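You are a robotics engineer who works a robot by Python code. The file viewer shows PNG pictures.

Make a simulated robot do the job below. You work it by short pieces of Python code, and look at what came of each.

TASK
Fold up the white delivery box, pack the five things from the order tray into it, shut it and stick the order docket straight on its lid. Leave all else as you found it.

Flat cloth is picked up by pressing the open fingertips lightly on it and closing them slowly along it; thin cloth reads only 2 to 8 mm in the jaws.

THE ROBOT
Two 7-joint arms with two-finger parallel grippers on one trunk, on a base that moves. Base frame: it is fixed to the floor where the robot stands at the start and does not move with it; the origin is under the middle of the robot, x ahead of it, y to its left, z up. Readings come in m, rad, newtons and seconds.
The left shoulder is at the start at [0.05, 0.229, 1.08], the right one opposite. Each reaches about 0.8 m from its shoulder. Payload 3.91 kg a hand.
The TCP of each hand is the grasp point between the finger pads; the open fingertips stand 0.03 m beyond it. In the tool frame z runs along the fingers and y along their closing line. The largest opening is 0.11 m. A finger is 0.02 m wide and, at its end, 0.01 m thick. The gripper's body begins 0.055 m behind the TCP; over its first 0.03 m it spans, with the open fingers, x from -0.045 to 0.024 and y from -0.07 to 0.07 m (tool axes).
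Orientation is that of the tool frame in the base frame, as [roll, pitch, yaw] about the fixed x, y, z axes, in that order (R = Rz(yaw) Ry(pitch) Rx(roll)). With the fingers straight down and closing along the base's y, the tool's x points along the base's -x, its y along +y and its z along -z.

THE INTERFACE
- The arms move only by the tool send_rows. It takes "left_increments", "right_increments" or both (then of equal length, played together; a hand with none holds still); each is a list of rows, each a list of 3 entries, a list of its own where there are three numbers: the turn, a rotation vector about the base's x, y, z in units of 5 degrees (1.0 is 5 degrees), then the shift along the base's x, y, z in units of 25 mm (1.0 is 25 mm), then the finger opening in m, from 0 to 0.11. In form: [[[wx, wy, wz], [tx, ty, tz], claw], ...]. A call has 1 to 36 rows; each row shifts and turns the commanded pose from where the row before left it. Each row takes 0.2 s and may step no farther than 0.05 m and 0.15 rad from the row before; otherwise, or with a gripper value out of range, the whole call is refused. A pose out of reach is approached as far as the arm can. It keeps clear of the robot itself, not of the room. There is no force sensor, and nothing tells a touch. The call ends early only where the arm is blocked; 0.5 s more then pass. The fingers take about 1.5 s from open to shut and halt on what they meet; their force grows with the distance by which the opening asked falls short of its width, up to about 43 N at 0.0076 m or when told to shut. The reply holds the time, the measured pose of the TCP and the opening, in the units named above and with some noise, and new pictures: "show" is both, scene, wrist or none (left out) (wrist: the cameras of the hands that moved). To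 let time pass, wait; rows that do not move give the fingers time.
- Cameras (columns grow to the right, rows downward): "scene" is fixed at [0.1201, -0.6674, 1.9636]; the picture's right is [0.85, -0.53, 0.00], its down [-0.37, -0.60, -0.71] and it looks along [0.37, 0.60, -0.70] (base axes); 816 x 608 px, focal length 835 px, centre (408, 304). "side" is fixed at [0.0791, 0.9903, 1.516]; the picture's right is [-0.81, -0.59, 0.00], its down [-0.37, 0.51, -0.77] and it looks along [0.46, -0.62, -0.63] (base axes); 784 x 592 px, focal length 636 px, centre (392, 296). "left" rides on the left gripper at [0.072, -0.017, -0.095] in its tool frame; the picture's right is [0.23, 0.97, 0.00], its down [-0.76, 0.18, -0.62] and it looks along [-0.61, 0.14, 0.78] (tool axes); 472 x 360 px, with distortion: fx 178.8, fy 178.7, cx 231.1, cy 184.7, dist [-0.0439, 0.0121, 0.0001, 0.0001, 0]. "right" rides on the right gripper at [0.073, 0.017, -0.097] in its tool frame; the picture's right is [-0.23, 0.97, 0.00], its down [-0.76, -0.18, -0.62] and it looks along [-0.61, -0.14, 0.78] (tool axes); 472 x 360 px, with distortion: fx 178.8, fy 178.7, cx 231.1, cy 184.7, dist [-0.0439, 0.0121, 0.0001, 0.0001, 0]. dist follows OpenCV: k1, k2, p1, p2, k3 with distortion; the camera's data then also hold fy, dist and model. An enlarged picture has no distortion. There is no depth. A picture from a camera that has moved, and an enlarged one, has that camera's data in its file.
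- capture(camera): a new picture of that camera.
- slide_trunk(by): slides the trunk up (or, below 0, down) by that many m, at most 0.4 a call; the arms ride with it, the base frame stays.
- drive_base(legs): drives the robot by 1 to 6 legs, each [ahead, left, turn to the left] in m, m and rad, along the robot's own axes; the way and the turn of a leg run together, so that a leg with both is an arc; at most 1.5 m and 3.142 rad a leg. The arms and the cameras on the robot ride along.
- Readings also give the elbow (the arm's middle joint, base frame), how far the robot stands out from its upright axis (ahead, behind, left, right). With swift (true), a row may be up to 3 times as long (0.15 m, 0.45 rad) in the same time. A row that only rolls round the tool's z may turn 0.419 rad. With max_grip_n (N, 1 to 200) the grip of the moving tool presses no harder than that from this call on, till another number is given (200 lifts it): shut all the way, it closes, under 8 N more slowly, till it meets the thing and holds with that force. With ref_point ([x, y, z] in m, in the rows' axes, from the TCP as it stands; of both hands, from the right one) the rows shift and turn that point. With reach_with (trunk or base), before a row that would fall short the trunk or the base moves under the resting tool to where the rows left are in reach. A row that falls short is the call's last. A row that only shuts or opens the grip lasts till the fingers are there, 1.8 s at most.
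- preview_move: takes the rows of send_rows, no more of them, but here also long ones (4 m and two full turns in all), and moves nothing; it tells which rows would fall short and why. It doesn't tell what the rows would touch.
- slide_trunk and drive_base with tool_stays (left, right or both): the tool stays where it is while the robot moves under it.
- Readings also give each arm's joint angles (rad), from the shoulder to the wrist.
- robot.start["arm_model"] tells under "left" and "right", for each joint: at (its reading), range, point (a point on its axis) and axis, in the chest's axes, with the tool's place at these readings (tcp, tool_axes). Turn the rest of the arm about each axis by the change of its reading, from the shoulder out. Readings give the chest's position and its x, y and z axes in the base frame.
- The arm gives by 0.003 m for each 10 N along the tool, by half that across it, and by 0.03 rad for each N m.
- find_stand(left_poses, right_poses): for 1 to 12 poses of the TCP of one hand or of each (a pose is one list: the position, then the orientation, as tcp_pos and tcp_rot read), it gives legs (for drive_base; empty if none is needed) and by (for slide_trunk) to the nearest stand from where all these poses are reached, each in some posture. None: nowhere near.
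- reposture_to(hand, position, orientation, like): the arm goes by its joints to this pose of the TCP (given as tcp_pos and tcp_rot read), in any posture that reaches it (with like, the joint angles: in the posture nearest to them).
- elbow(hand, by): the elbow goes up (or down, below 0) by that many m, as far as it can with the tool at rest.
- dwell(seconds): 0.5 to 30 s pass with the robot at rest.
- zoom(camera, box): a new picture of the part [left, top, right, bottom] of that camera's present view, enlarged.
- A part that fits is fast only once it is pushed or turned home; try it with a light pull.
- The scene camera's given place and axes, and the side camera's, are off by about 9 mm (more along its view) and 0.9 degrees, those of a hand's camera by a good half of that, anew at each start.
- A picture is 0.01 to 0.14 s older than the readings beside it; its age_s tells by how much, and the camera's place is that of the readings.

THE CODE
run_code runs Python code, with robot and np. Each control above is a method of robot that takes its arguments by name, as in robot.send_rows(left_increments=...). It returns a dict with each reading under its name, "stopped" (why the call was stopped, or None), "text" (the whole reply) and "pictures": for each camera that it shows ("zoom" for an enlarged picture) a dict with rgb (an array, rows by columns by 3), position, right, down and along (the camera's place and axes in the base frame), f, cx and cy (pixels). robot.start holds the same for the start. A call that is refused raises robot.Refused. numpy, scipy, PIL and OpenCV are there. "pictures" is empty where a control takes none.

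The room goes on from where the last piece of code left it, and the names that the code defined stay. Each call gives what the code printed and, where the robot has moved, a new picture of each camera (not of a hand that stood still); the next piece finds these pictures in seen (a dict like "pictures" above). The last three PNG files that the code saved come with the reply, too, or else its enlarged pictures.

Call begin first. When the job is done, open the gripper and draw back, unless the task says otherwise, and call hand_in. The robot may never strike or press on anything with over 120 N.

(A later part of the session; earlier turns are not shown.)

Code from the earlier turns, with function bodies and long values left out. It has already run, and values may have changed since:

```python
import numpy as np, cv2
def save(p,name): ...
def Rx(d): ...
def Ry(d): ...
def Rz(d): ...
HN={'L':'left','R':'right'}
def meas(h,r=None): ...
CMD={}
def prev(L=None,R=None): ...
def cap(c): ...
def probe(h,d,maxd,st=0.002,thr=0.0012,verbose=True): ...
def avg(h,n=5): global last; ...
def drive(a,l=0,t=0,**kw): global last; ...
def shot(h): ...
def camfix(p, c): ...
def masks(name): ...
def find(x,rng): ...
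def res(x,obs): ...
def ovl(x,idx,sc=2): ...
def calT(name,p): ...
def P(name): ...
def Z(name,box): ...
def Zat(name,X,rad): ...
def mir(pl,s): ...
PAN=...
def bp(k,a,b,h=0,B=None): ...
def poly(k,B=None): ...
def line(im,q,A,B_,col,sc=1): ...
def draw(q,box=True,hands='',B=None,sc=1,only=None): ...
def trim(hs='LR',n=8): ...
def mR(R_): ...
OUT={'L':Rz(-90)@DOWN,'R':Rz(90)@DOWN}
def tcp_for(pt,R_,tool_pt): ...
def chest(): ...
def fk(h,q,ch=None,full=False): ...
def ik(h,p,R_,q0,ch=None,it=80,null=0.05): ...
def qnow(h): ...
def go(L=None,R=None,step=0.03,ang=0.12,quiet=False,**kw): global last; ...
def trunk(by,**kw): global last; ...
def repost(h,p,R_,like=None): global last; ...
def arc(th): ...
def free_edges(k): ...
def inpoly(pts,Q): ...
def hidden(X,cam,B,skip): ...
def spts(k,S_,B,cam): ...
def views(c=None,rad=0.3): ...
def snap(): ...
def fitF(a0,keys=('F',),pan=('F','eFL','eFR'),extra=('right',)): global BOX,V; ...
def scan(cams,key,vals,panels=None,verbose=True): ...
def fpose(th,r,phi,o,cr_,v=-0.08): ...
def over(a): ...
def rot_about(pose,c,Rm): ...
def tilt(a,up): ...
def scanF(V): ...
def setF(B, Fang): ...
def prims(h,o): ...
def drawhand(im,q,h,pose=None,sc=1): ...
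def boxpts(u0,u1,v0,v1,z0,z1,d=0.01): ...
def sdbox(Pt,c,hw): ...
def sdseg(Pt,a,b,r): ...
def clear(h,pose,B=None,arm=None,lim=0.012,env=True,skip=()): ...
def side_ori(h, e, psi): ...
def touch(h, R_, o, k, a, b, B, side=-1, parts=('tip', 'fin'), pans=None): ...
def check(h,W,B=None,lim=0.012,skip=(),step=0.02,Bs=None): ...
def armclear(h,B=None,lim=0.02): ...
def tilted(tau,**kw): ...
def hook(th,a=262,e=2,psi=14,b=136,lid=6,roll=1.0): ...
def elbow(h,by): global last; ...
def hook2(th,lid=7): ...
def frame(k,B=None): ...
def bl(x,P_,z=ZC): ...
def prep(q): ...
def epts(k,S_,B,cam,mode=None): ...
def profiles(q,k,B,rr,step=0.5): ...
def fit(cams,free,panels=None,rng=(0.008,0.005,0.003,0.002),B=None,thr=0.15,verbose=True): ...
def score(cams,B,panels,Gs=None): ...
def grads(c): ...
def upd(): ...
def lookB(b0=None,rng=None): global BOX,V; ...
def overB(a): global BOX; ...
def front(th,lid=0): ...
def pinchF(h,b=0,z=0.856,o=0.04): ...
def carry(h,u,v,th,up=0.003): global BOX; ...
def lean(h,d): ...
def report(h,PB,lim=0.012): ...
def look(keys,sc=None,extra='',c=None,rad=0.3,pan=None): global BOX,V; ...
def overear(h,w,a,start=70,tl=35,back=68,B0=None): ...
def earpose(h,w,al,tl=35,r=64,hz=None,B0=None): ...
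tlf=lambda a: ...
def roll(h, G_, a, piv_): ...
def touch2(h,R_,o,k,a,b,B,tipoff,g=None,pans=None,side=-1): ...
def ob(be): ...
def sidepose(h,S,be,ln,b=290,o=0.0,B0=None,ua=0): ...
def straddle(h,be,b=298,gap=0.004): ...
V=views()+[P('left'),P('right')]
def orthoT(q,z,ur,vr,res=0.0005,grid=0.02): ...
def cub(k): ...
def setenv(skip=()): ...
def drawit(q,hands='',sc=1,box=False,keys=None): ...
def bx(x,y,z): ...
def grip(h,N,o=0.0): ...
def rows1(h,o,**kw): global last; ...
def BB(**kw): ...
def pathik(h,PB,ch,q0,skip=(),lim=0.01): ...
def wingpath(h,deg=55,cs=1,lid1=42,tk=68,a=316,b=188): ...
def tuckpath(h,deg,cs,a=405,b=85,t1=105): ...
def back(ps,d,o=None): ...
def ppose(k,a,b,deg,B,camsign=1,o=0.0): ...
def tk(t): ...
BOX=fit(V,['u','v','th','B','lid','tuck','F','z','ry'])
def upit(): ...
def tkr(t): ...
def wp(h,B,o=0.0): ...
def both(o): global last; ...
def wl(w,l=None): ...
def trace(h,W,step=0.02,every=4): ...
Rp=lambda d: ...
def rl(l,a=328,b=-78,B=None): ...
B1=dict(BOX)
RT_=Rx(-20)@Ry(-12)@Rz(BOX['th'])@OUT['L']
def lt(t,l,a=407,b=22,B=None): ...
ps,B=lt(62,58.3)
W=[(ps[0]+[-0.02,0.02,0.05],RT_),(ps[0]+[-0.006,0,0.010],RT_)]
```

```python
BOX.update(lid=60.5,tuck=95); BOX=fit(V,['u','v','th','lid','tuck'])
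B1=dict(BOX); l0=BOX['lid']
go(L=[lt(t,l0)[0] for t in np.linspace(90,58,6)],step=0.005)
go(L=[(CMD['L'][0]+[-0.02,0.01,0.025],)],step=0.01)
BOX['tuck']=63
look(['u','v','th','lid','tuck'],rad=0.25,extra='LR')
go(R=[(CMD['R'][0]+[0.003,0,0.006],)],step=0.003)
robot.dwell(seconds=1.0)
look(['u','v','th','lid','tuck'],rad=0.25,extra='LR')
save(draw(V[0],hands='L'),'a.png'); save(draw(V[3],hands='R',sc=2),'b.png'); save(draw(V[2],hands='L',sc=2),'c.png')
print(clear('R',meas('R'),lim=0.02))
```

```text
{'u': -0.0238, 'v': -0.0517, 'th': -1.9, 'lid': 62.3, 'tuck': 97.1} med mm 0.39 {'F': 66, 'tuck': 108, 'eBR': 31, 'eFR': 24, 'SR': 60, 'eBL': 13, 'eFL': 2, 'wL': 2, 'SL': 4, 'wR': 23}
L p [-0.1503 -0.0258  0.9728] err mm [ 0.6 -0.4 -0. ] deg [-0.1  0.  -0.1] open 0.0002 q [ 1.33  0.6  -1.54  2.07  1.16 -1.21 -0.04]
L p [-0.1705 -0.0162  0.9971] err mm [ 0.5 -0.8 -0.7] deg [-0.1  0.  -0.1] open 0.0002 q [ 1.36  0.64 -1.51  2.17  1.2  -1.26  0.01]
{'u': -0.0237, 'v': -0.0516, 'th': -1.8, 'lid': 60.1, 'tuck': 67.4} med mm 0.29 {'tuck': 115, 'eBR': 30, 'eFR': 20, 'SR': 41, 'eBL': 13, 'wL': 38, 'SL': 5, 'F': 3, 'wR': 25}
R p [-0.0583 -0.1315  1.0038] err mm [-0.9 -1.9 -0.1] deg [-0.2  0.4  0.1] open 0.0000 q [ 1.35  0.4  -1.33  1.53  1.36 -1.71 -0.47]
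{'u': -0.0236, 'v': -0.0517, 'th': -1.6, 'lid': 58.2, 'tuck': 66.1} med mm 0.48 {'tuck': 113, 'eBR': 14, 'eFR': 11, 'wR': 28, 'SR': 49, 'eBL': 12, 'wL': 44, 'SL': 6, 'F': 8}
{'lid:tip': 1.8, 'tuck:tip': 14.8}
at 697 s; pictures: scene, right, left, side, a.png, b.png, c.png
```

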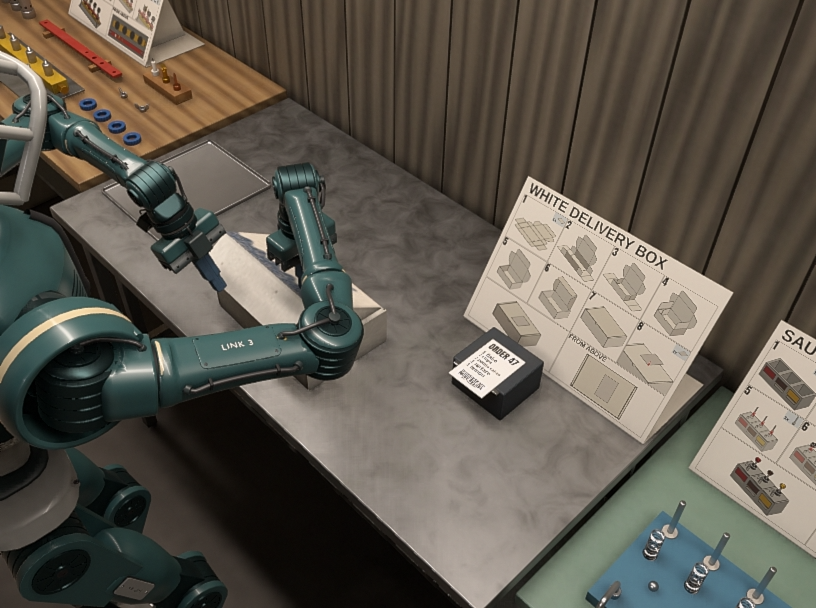

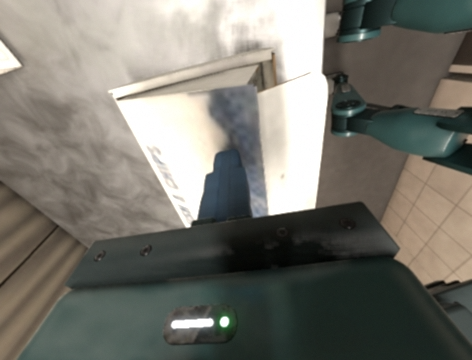

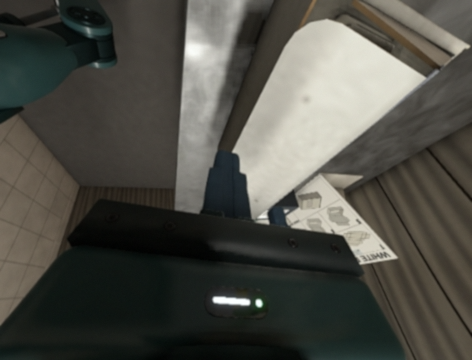

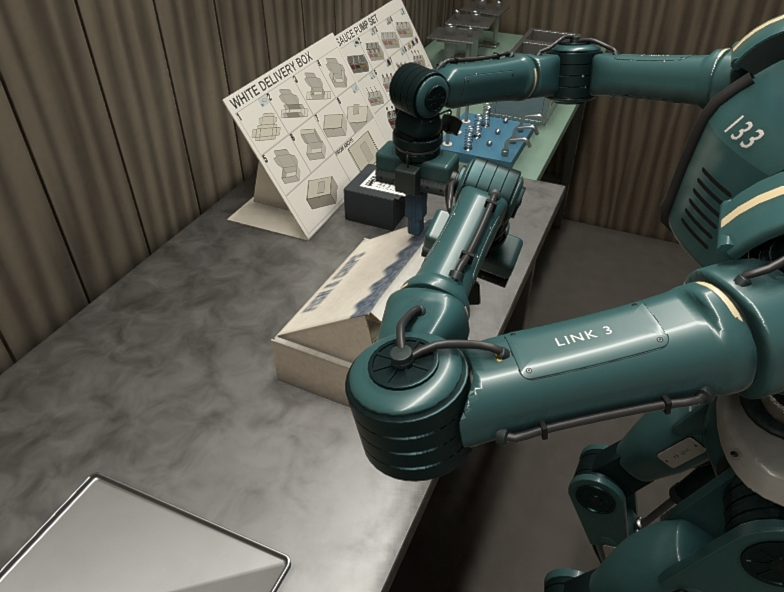

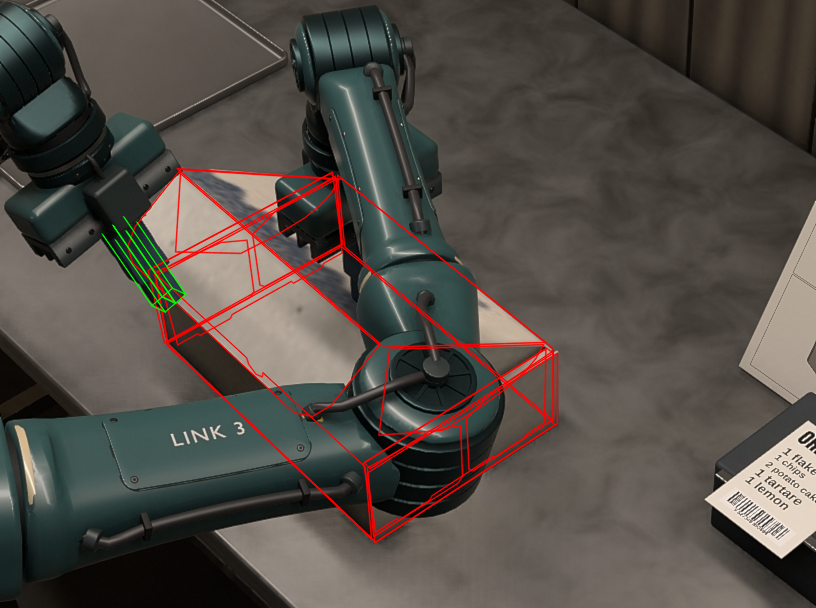

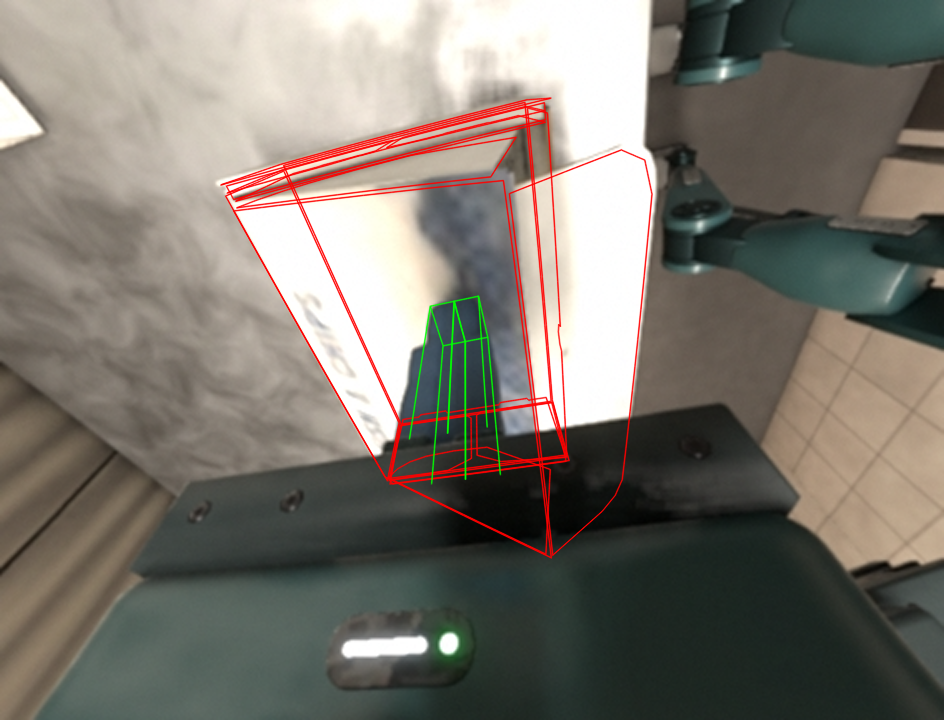

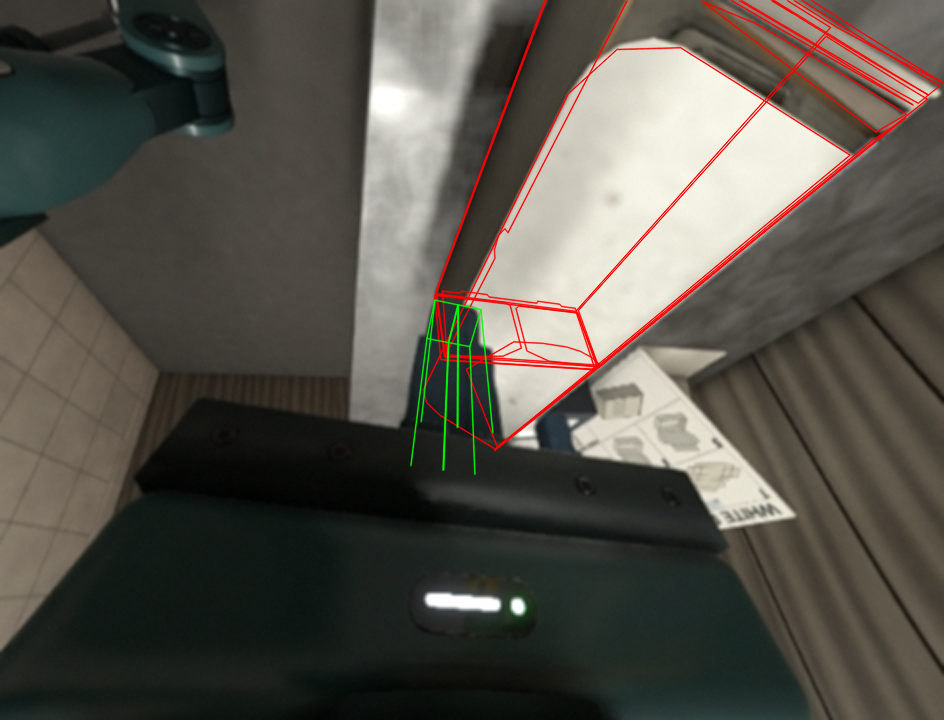

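```python
for i in range(4):
    go(R=[(CMD['R'][0]+[0.003,0,0.005],)],step=0.003,quiet=True)
    robot.dwell(seconds=0.5)
    l_prev=BOX['lid']
    V=[Zat('scene',bx(0,0,0.92),0.2),Zat('side',bx(0,0,0.92),0.2),P('left'),P('right')]
    BOX['lid']=l_prev-1; BOX=fit(V,['lid','tuck'],rng=(0.006,0.003,0.002))
    c=clear('R',meas('R'),lim=0.03); print(c.get('lid:tip'))
    if c.get('lid:tip',30)>7 or BOX['lid']<51: break
save(draw(V[0],hands='L'),'a.png'); save(draw(V[1],hands='R'),'b.png')
```

```text
{'lid': 58.2, 'tuck': 65.8} med mm 0.46 {'tuck': 116, 'eBR': 25, 'eFR': 21, 'SR': 45, 'eBL': 10, 'eFL': 2, 'wL': 45, 'SL': 4, 'F': 8, 'wR': 27}
7.7
at 698 s; pictures: scene, right, side, a.png, b.png
```

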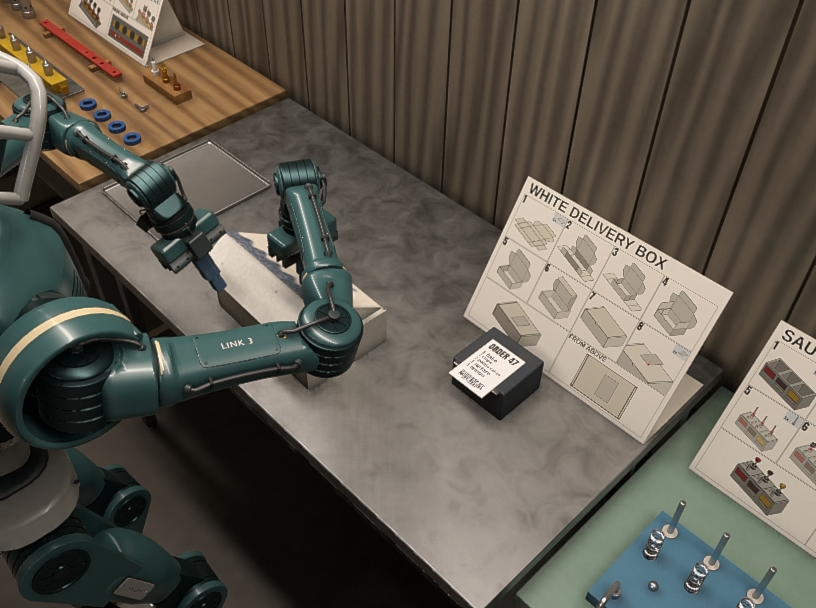

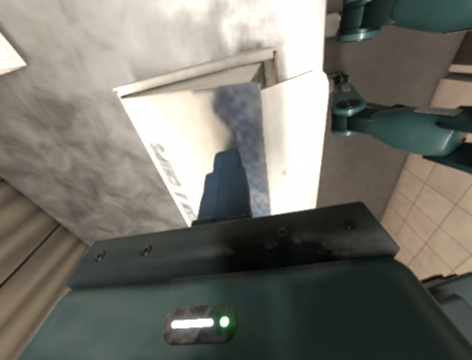

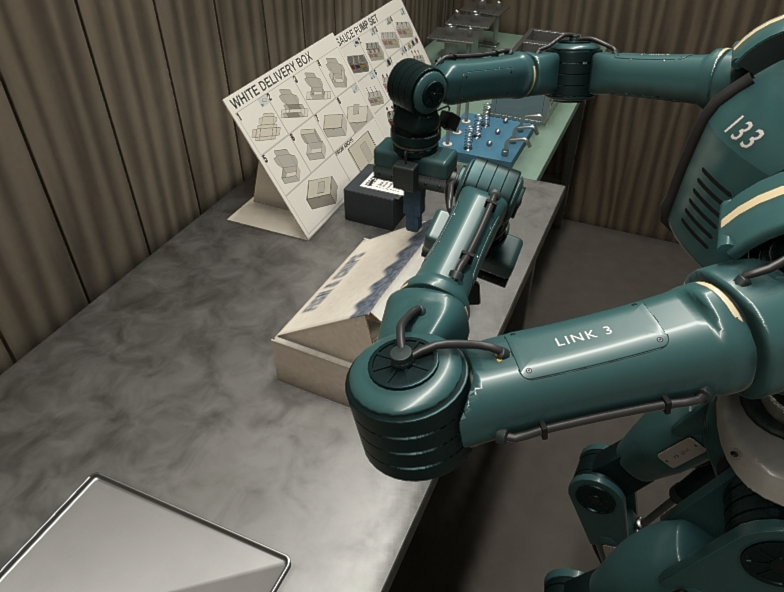

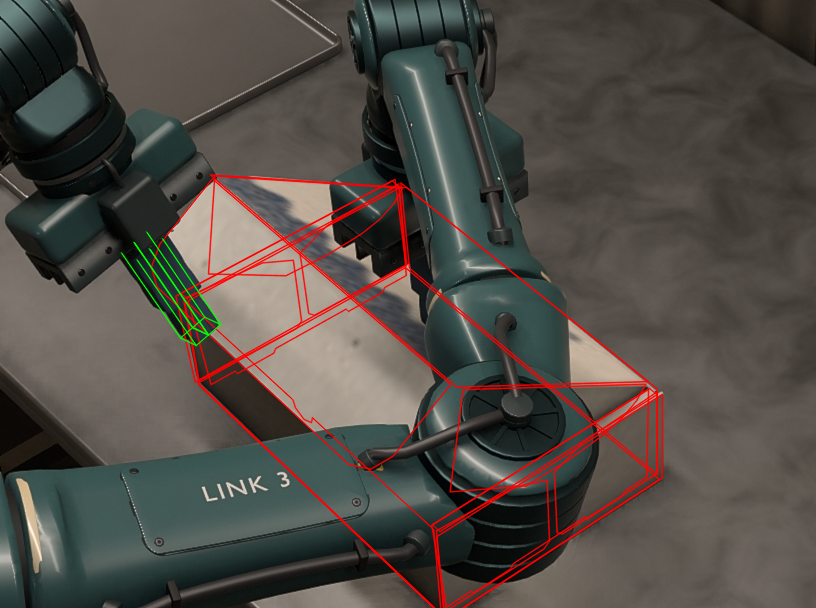

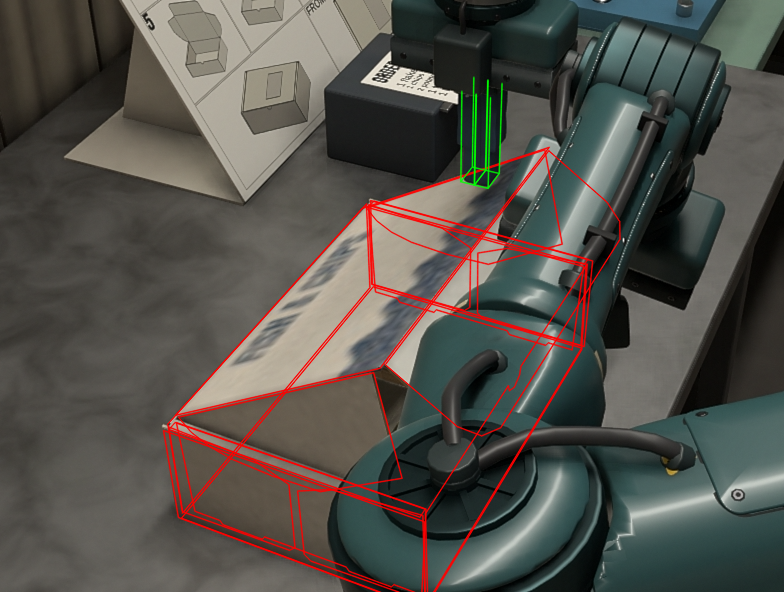

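```python
upit(); B1=dict(BOX)
RA,RB=236,-20
def rl(l,a=None,b=None,B=None):
    B=dict(B or B1); B['lid']=l
    c=bp('lid',RA if a is None else a,RB if b is None else b,-1.5,B); R_=Rz(B['th'])@OUT['R']
    return (c+Rz(B['th'])@np.array([0.009,0,0.0297]),R_,0.0)
t_=rl(58.2)
W=[(CMD['R'][0]+[0.02,0.01,0.012],t_[1]),(t_[0]+[0.006,0,0.025],),(t_[0]+[0.003,0,0.006],)]
check('R',W,lim=0.012); prev(R=W)
go(R=W[:2],step=0.02); trim('R',4); go(R=W[2:],step=0.008)
go(R=[rl(l) for l in (58,59,60,61)],step=0.002)
BOX['lid']=60.5
look(['u','v','th','B','lid','tuck'],rad=0.25,extra='LR')
print(clear('R',meas('R'),lim=0.02))
save(draw(V[0],hands='L'),'a.png'); save(draw(V[1],hands='R'),'b.png'); save(draw(V[3],hands='R',sc=2),'c.png')
```

```text
R ik err 0.0000 margin 0.29 q [ 1.37  0.03 -1.41  0.84  1.32 -1.55 -0.75] elbow [-0.195 -0.273  1.157] {'lid:tip': 6.0}
every row is in reach
R p [ 0.0331 -0.0743  0.974 ] err mm [ 0.8 -1.1  0. ] deg [-0.2  0.2  0.2] open 0.0000 q [ 1.38  0.03 -1.36  0.83  1.29 -1.6  -0.77]
trim R [-0.  -0.5 -0. ] [-0.11  0.12  0.21] sd [0.7 0.7 1. ]
R p [ 0.0294 -0.0727  0.9554] err mm [0.1 0.5 0.4] deg [-0.1  0.  -0. ] open 0.0000 q [ 1.35  0.03 -1.36  0.83  1.27 -1.57 -0.76]
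R p [ 0.0256 -0.0732  0.9489] err mm [ 1.  -0.1  2.5] deg [-0.1 -0.3 -0.1] open 0.0000 q [ 1.33  0.04 -1.36  0.87  1.26 -1.56 -0.74]
{'u': -0.0234, 'v': -0.0515, 'th': -1.9, 'B': 90.1, 'lid': 57.8, 'tuck': 67.2} med mm 0.26 {'F': 14, 'tuck': 80, 'eBR': 10, 'eFR': 15, 'wR': 18, 'SR': 20, 'IR': 6, 'eBL': 13, 'wL': 37, 'SL': 4}
{'lid:tip': 0.7}
at 705 s; pictures: scene, right, side, a.png, b.png, c.png
```

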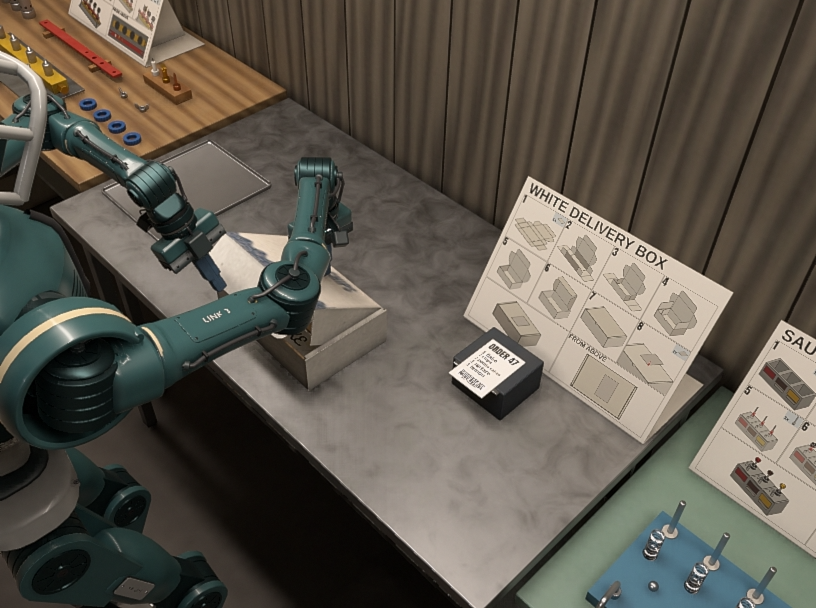

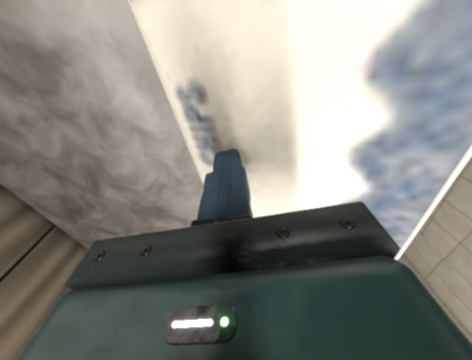

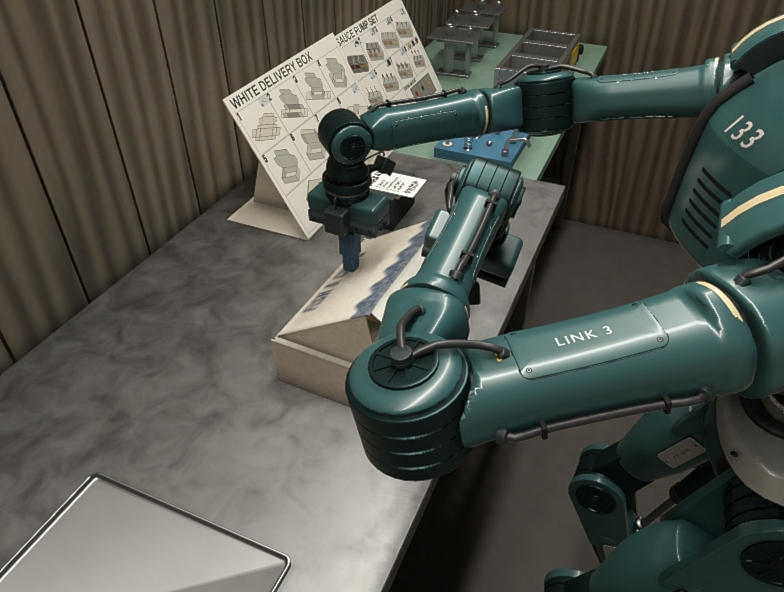

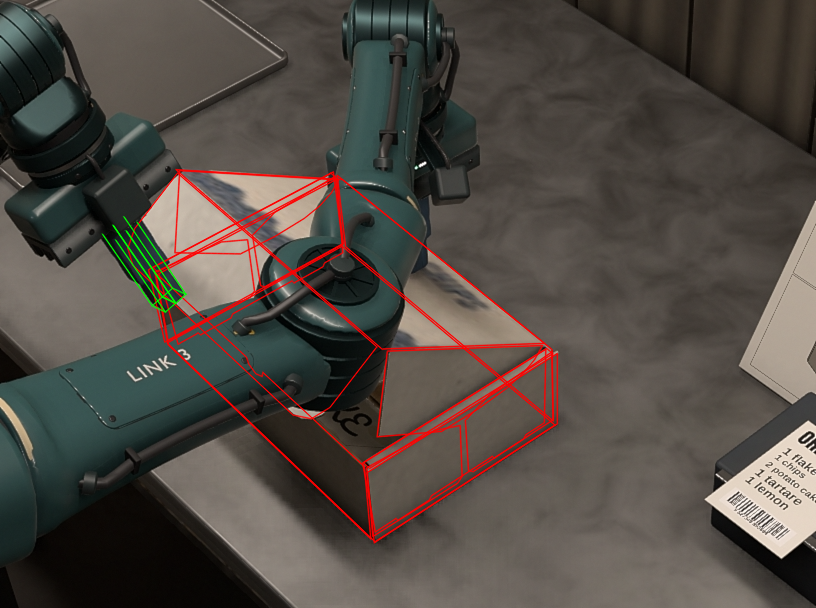

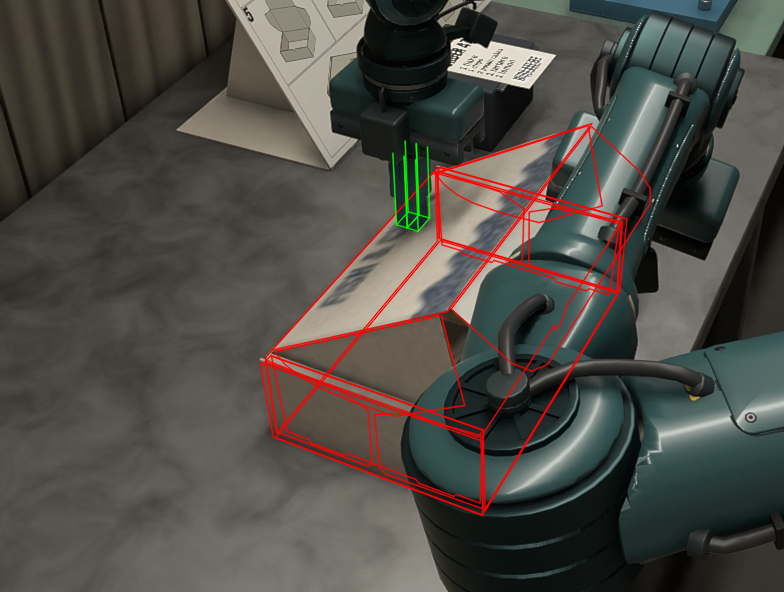

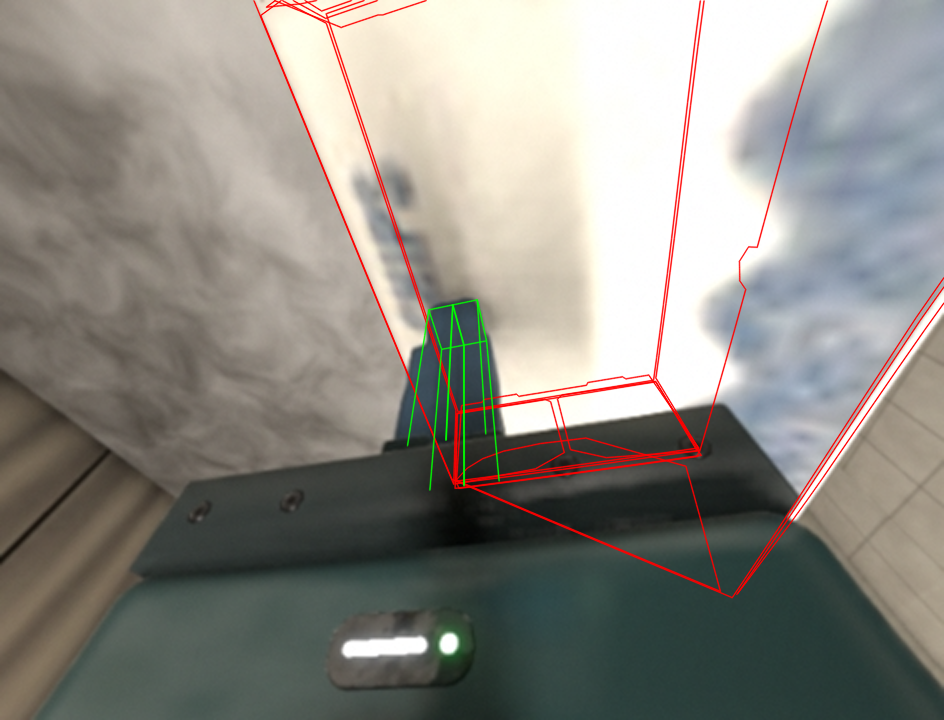

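```python
go(R=[rl(l) for l in (62,63,64)],step=0.002)
BOX['lid']=60
look(['u','v','th','B','lid','tuck'],rad=0.25,extra='LR')
print(clear('R',meas('R'),lim=0.02))
save(draw(V[0],hands='L'),'a.png'); save(draw(V[1],hands='R'),'b.png')
```

```text
R p [ 0.024  -0.0733  0.9452] err mm [ 1.  -0.2  1.5] deg [-0.1 -0.3 -0.3] open 0.0000 q [ 1.33  0.05 -1.37  0.88  1.26 -1.56 -0.73]
{'u': -0.0231, 'v': -0.0516, 'th': -1.9, 'B': 90.3, 'lid': 60.4, 'tuck': 66.6} med mm 0.24 {'F': 10, 'tuck': 83, 'eBR': 9, 'eFR': 13, 'wR': 12, 'SR': 21, 'IR': 6, 'eBL': 15, 'wL': 31, 'SL': 3}
{'lid:tip': -0.5}
at 706 s; pictures: scene, side, a.png, b.png
```

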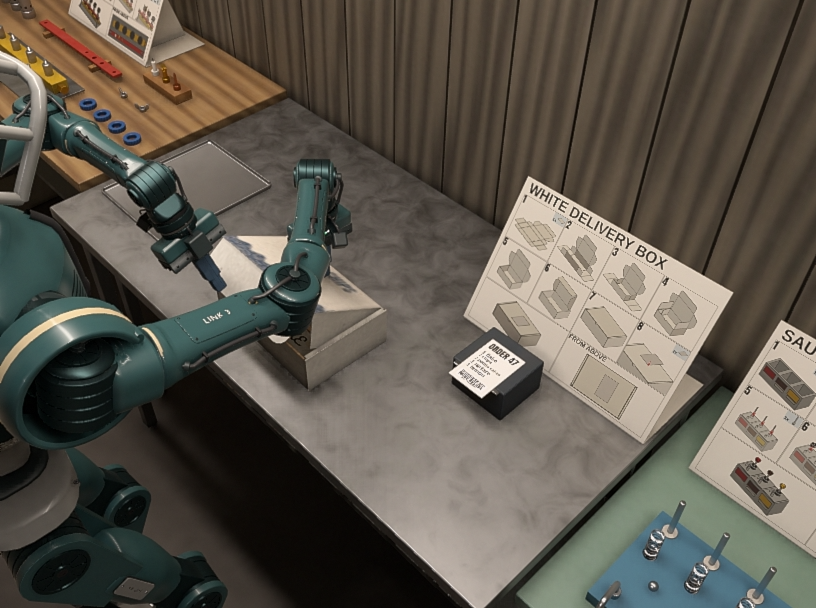

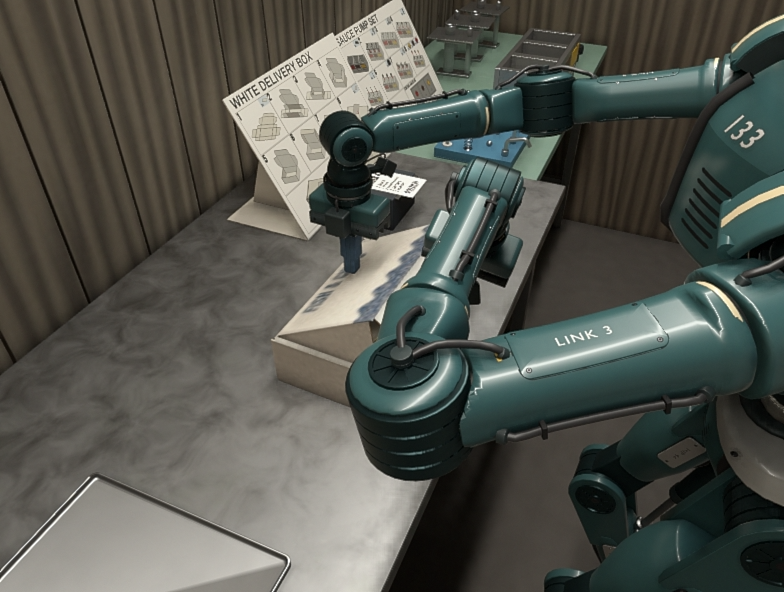

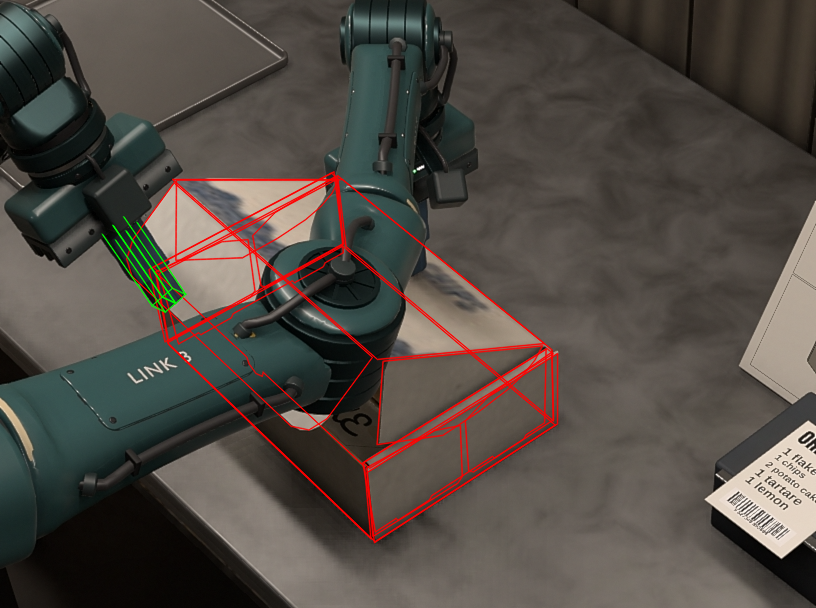

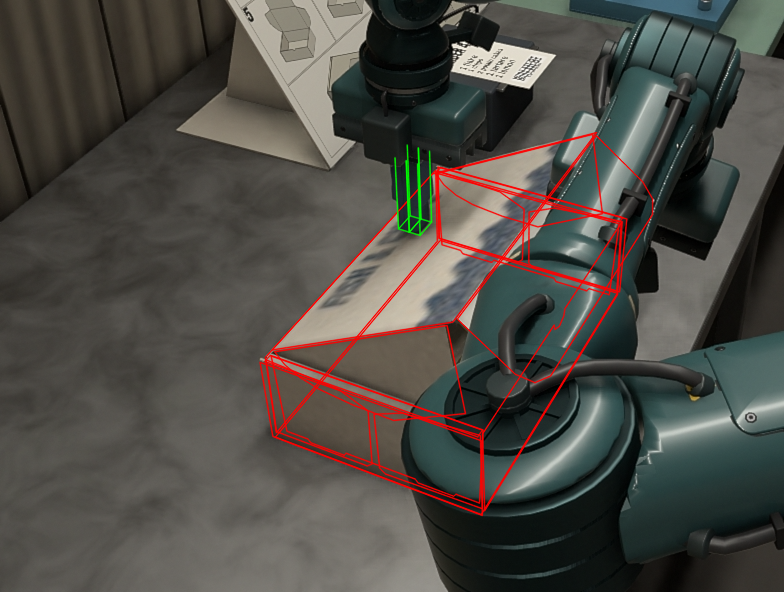

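```python
B2=dict(BOX); l2=BOX['lid']
RT_=Rx(-20)@Ry(-12)@Rz(BOX['th'])@OUT['L']
def lt2(t,l,a=415): return lt(t,l,a=a,b=15,B=B2)[0]
print(clear('L',lt2(107,l2),BB(tuck=107),lim=0.03))
go(L=[(lt2(65,l2)[0]+[-0.006,0,0.008],RT_)],step=0.01)
go(L=[lt2(t,l2) for t in np.linspace(65,107,12)],step=0.004)
BOX['tuck']=104
look(['u','v','th','B','lid','tuck'],rad=0.25,extra='L')
print(bp('tuck',430,0,-1.5),bp('F',-174,0,1.5))
save(draw(V[0],hands='L'),'a.png'); save(draw(V[2],hands='L',sc=2),'b.png')
q=Zat('scene',bx(-0.08,-0.11,0.89),0.06); save(q['rgb'],'c.png')
```

```text
{'F:tip': 22.6, 'lid:fin': 21.3, 'lid:mnt': 23.2, 'lid:rail': 17.6, 'tuck:tip': -0.3, 'tuck:fin': 6.7, 'tuck:mnt': 21.6, 'tuck:rail': 18.0}
L p [-0.1584 -0.0318  0.974 ] err mm [2.1 0.1 0.4] deg [-0.3 -0.  -0.1] open 0.0002 q [ 1.32  0.58 -1.54  2.09  1.14 -1.22 -0.02]
L p [-0.1177 -0.0344  0.9401] err mm [ 0.9 -1.3  0.4] deg [-0.   0.1 -0.1] open 0.0002 q [ 1.29  0.54 -1.58  1.91  1.13 -1.13 -0.15]
{'u': -0.024, 'v': -0.0527, 'th': -2.0, 'B': 98.4, 'lid': 51.0, 'tuck': 113.7} med mm 0.48 {'F': 55, 'tuck': 33, 'eBR': 14, 'eFR': 11, 'wR': 10, 'SR': 45, 'IR': 7, 'eBL': 15, 'eFL': 6, 'wL': 5, 'SL': 4}
[-0.1101 -0.0498  0.898 ] [-0.1129 -0.0497  0.8838]
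at 712 s; pictures: scene, left, side, a.png, b.png, c.png
```

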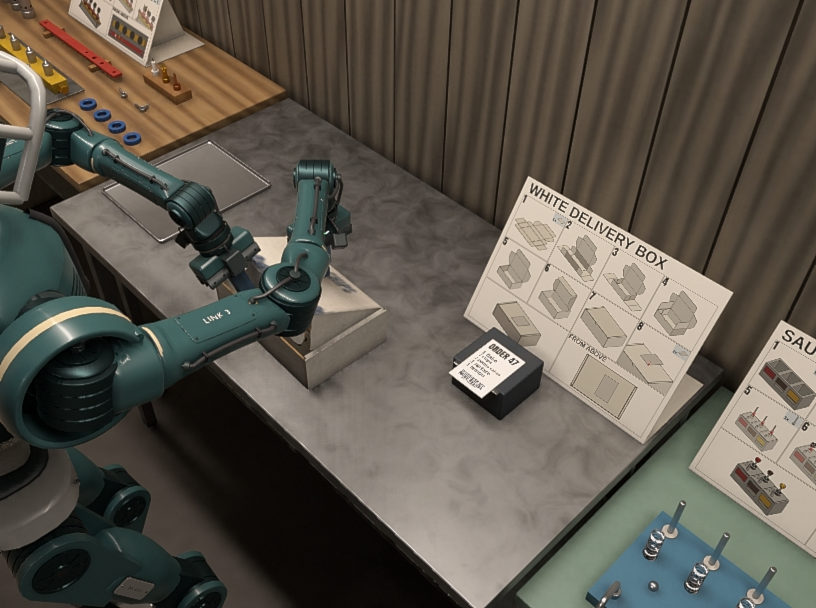

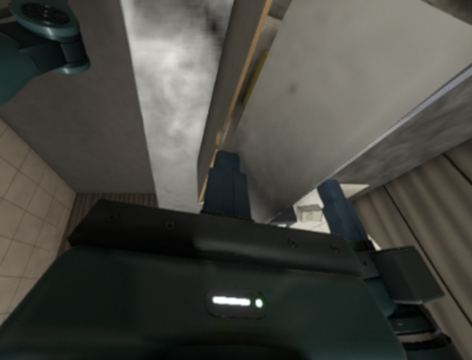

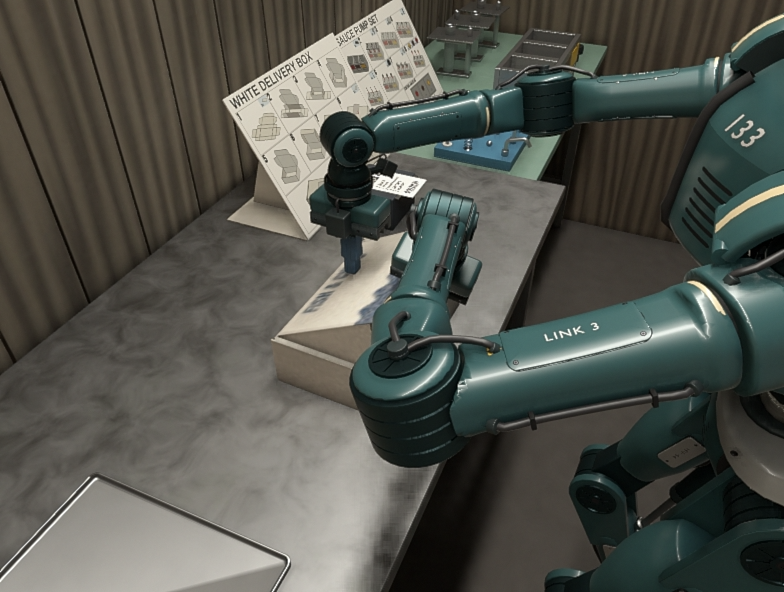

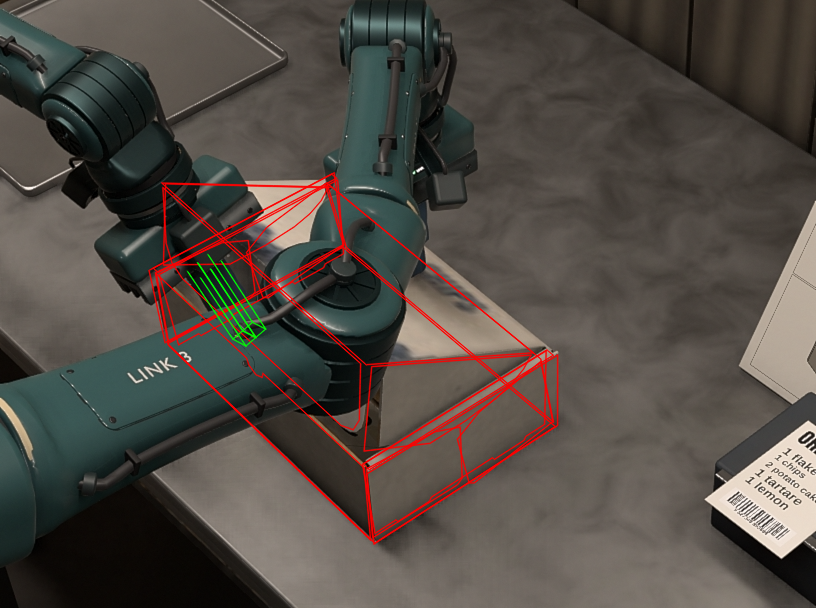

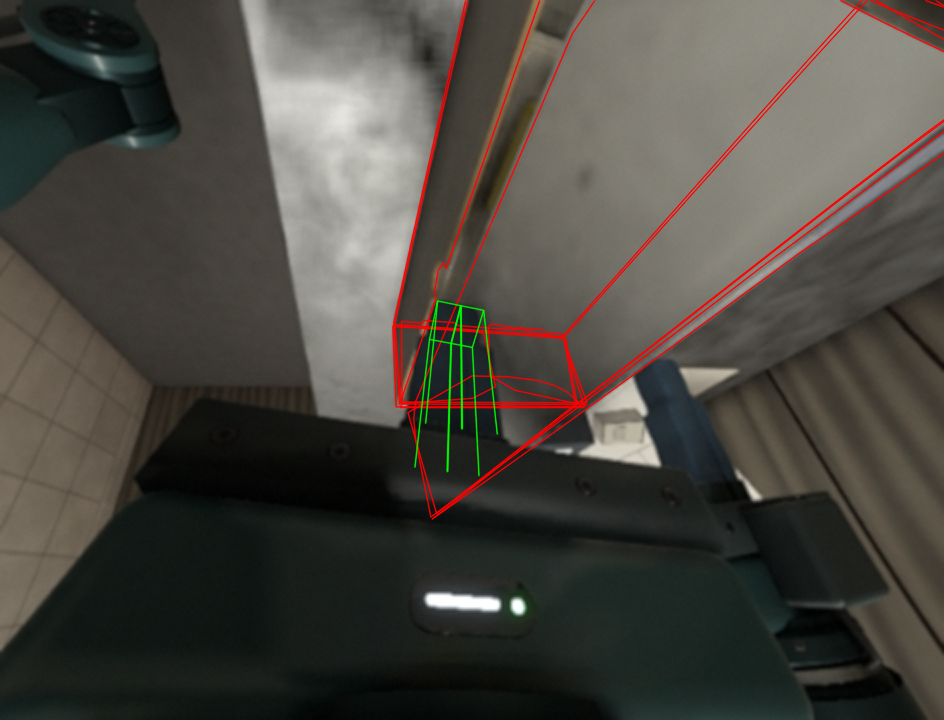

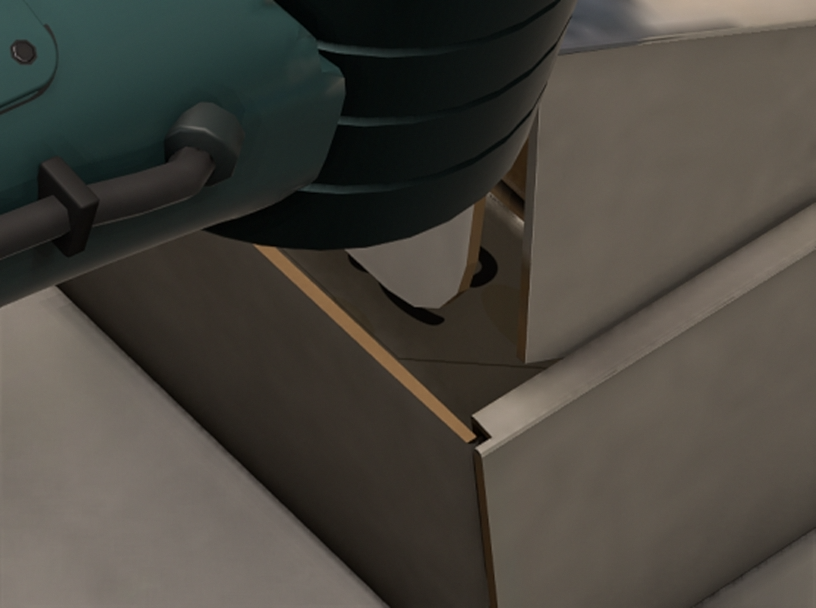

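```python
BOX=dict(B2); BOX.update(tuck=106)
V2=V+[q]
BOX=fit(V2,['u','v','th'],panels=['F','SR','SL','IR','IL','spR','spL'])
BOX=fit(V2,['lid'],panels=['lid','wR','wL'],rng=(0.004,0.003,0.002))
BOX=fit(V2,['tuck'],panels=['tuck'],rng=(0.004,0.003,0.002))
print(bp('tuck',430,0,-1.5),bp('F',-174,0,1.5))
for l in (61,64,66,68,70): print(l,bp('tuck',430,0,-1.5,BB(lid=l)),clear('L',lt2(107,l),BB(lid=l,tuck=107),lim=0.012))
save(draw(q),'c.png'); save(draw(V[2],hands='L',sc=2),'b.png')
```

```text
{'u': -0.0237, 'v': -0.052, 'th': -1.8} med mm 0.49 {'F': 70, 'SR': 51, 'IR': 12, 'SL': 3, 'IL': 3}
{'lid': 61.6} med mm 0.50 {'wR': 24, 'wL': 2}
{'tuck': 107.1} med mm 0.50 {'tuck': 58}
[-0.1076 -0.0494  0.893 ] [-0.1127 -0.0492  0.8838]
61 [-0.1075 -0.0494  0.8949] {'tuck:tip': -1.0, 'tuck:fin': 5.8}
64 [-0.1078 -0.0494  0.8857] {'tuck:tip': -1.0, 'tuck:fin': 4.4}
66 [-0.1078 -0.0494  0.8796] {'F:tip': 6.3, 'tuck:tip': -1.1, 'tuck:fin': 3.4}
68 [-0.1075 -0.0494  0.8735] {'F:tip': 0.5, 'tuck:tip': -1.1, 'tuck:fin': 2.5}
70 [-0.1071 -0.0494  0.8675] {'F:tip': -2.8, 'lid:fin': 11.0, 'lid:mnt': 12.0, 'tuck:tip': -1.2, 'tuck:fin': 1.6, 'tuck:mnt': 10.7}
at 712 s; pictures: c.png, b.png
```

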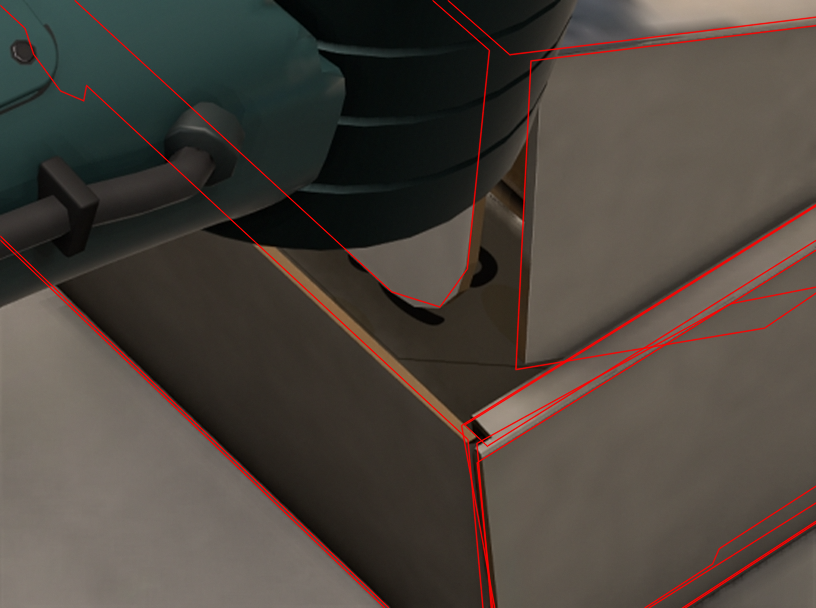

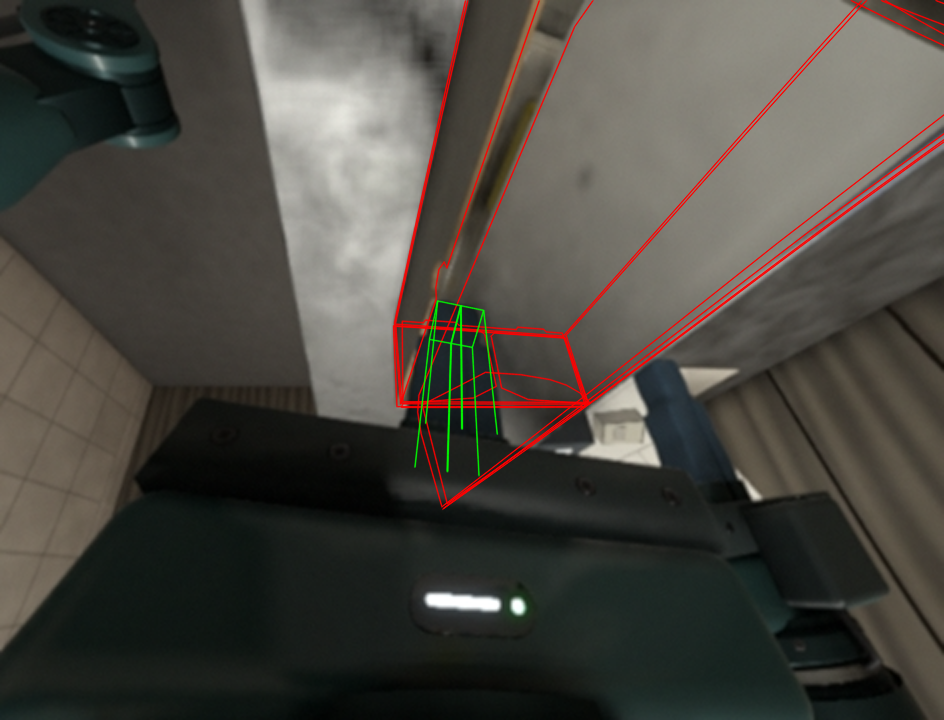

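```python
ds=np.linspace(1,6,6)
go(L=[lt2(107,l2+d) for d in ds],R=[rl(64+d*1.1) for d in ds],step=0.004)
def look2(lid,tuck,extra='L'):
    global BOX,V
    BOX.update(lid=lid,tuck=tuck)
    V=views(None,0.25)+[P(HN[e]) for e in extra]+[Zat('scene',bx(-0.08,-0.11,0.89),0.06)]
    BOX=fit(V,['u','v','th','F'],panels=['F','SR','SL','IR','IL','spR','spL'],rng=(0.004,0.003,0.002))
    BOX=fit(V,['lid'],panels=['lid','wR','wL'],rng=(0.005,0.003,0.002))
    BOX=fit(V,['tuck'],panels=['tuck'],rng=(0.004,0.003,0.002))
    print(bp('tuck',430,0,-1.5),bp('F',-174,0,1.5))
look2(67.3,107)
save(V[-1]['rgb'],'c.png'); save(cv2.resize(V[2]['rgb'],None,fx=2,fy=2,interpolation=cv2.INTER_CUBIC),'b.png')
```

```text
L p [-0.1189 -0.0334  0.9209] err mm [ 1.6 -0.4 -0.8] deg [-0.  -0.  -0.2] open 0.0002 q [ 1.25  0.54 -1.6   1.89  1.1  -1.1  -0.15]
R p [ 0.0196 -0.0725  0.939 ] err mm [-0.2  0.5  1.7] deg [-0.1 -0.1 -0.3] open 0.0000 q [ 1.31  0.05 -1.37  0.9   1.25 -1.55 -0.72]
{'u': -0.0242, 'v': -0.0515, 'th': -1.6, 'F': 92.0} med mm 0.22 {'F': 48, 'SR': 42, 'IR': 15, 'SL': 3}
{'lid': 67.9} med mm 0.34 {'wR': 12}
{'tuck': 107.5} med mm 0.86 {'tuck': 67}
[-0.1073 -0.0493  0.8738] [-0.1121 -0.0492  0.8838]
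at 714 s; pictures: scene, right, left, side, c.png, b.png
```

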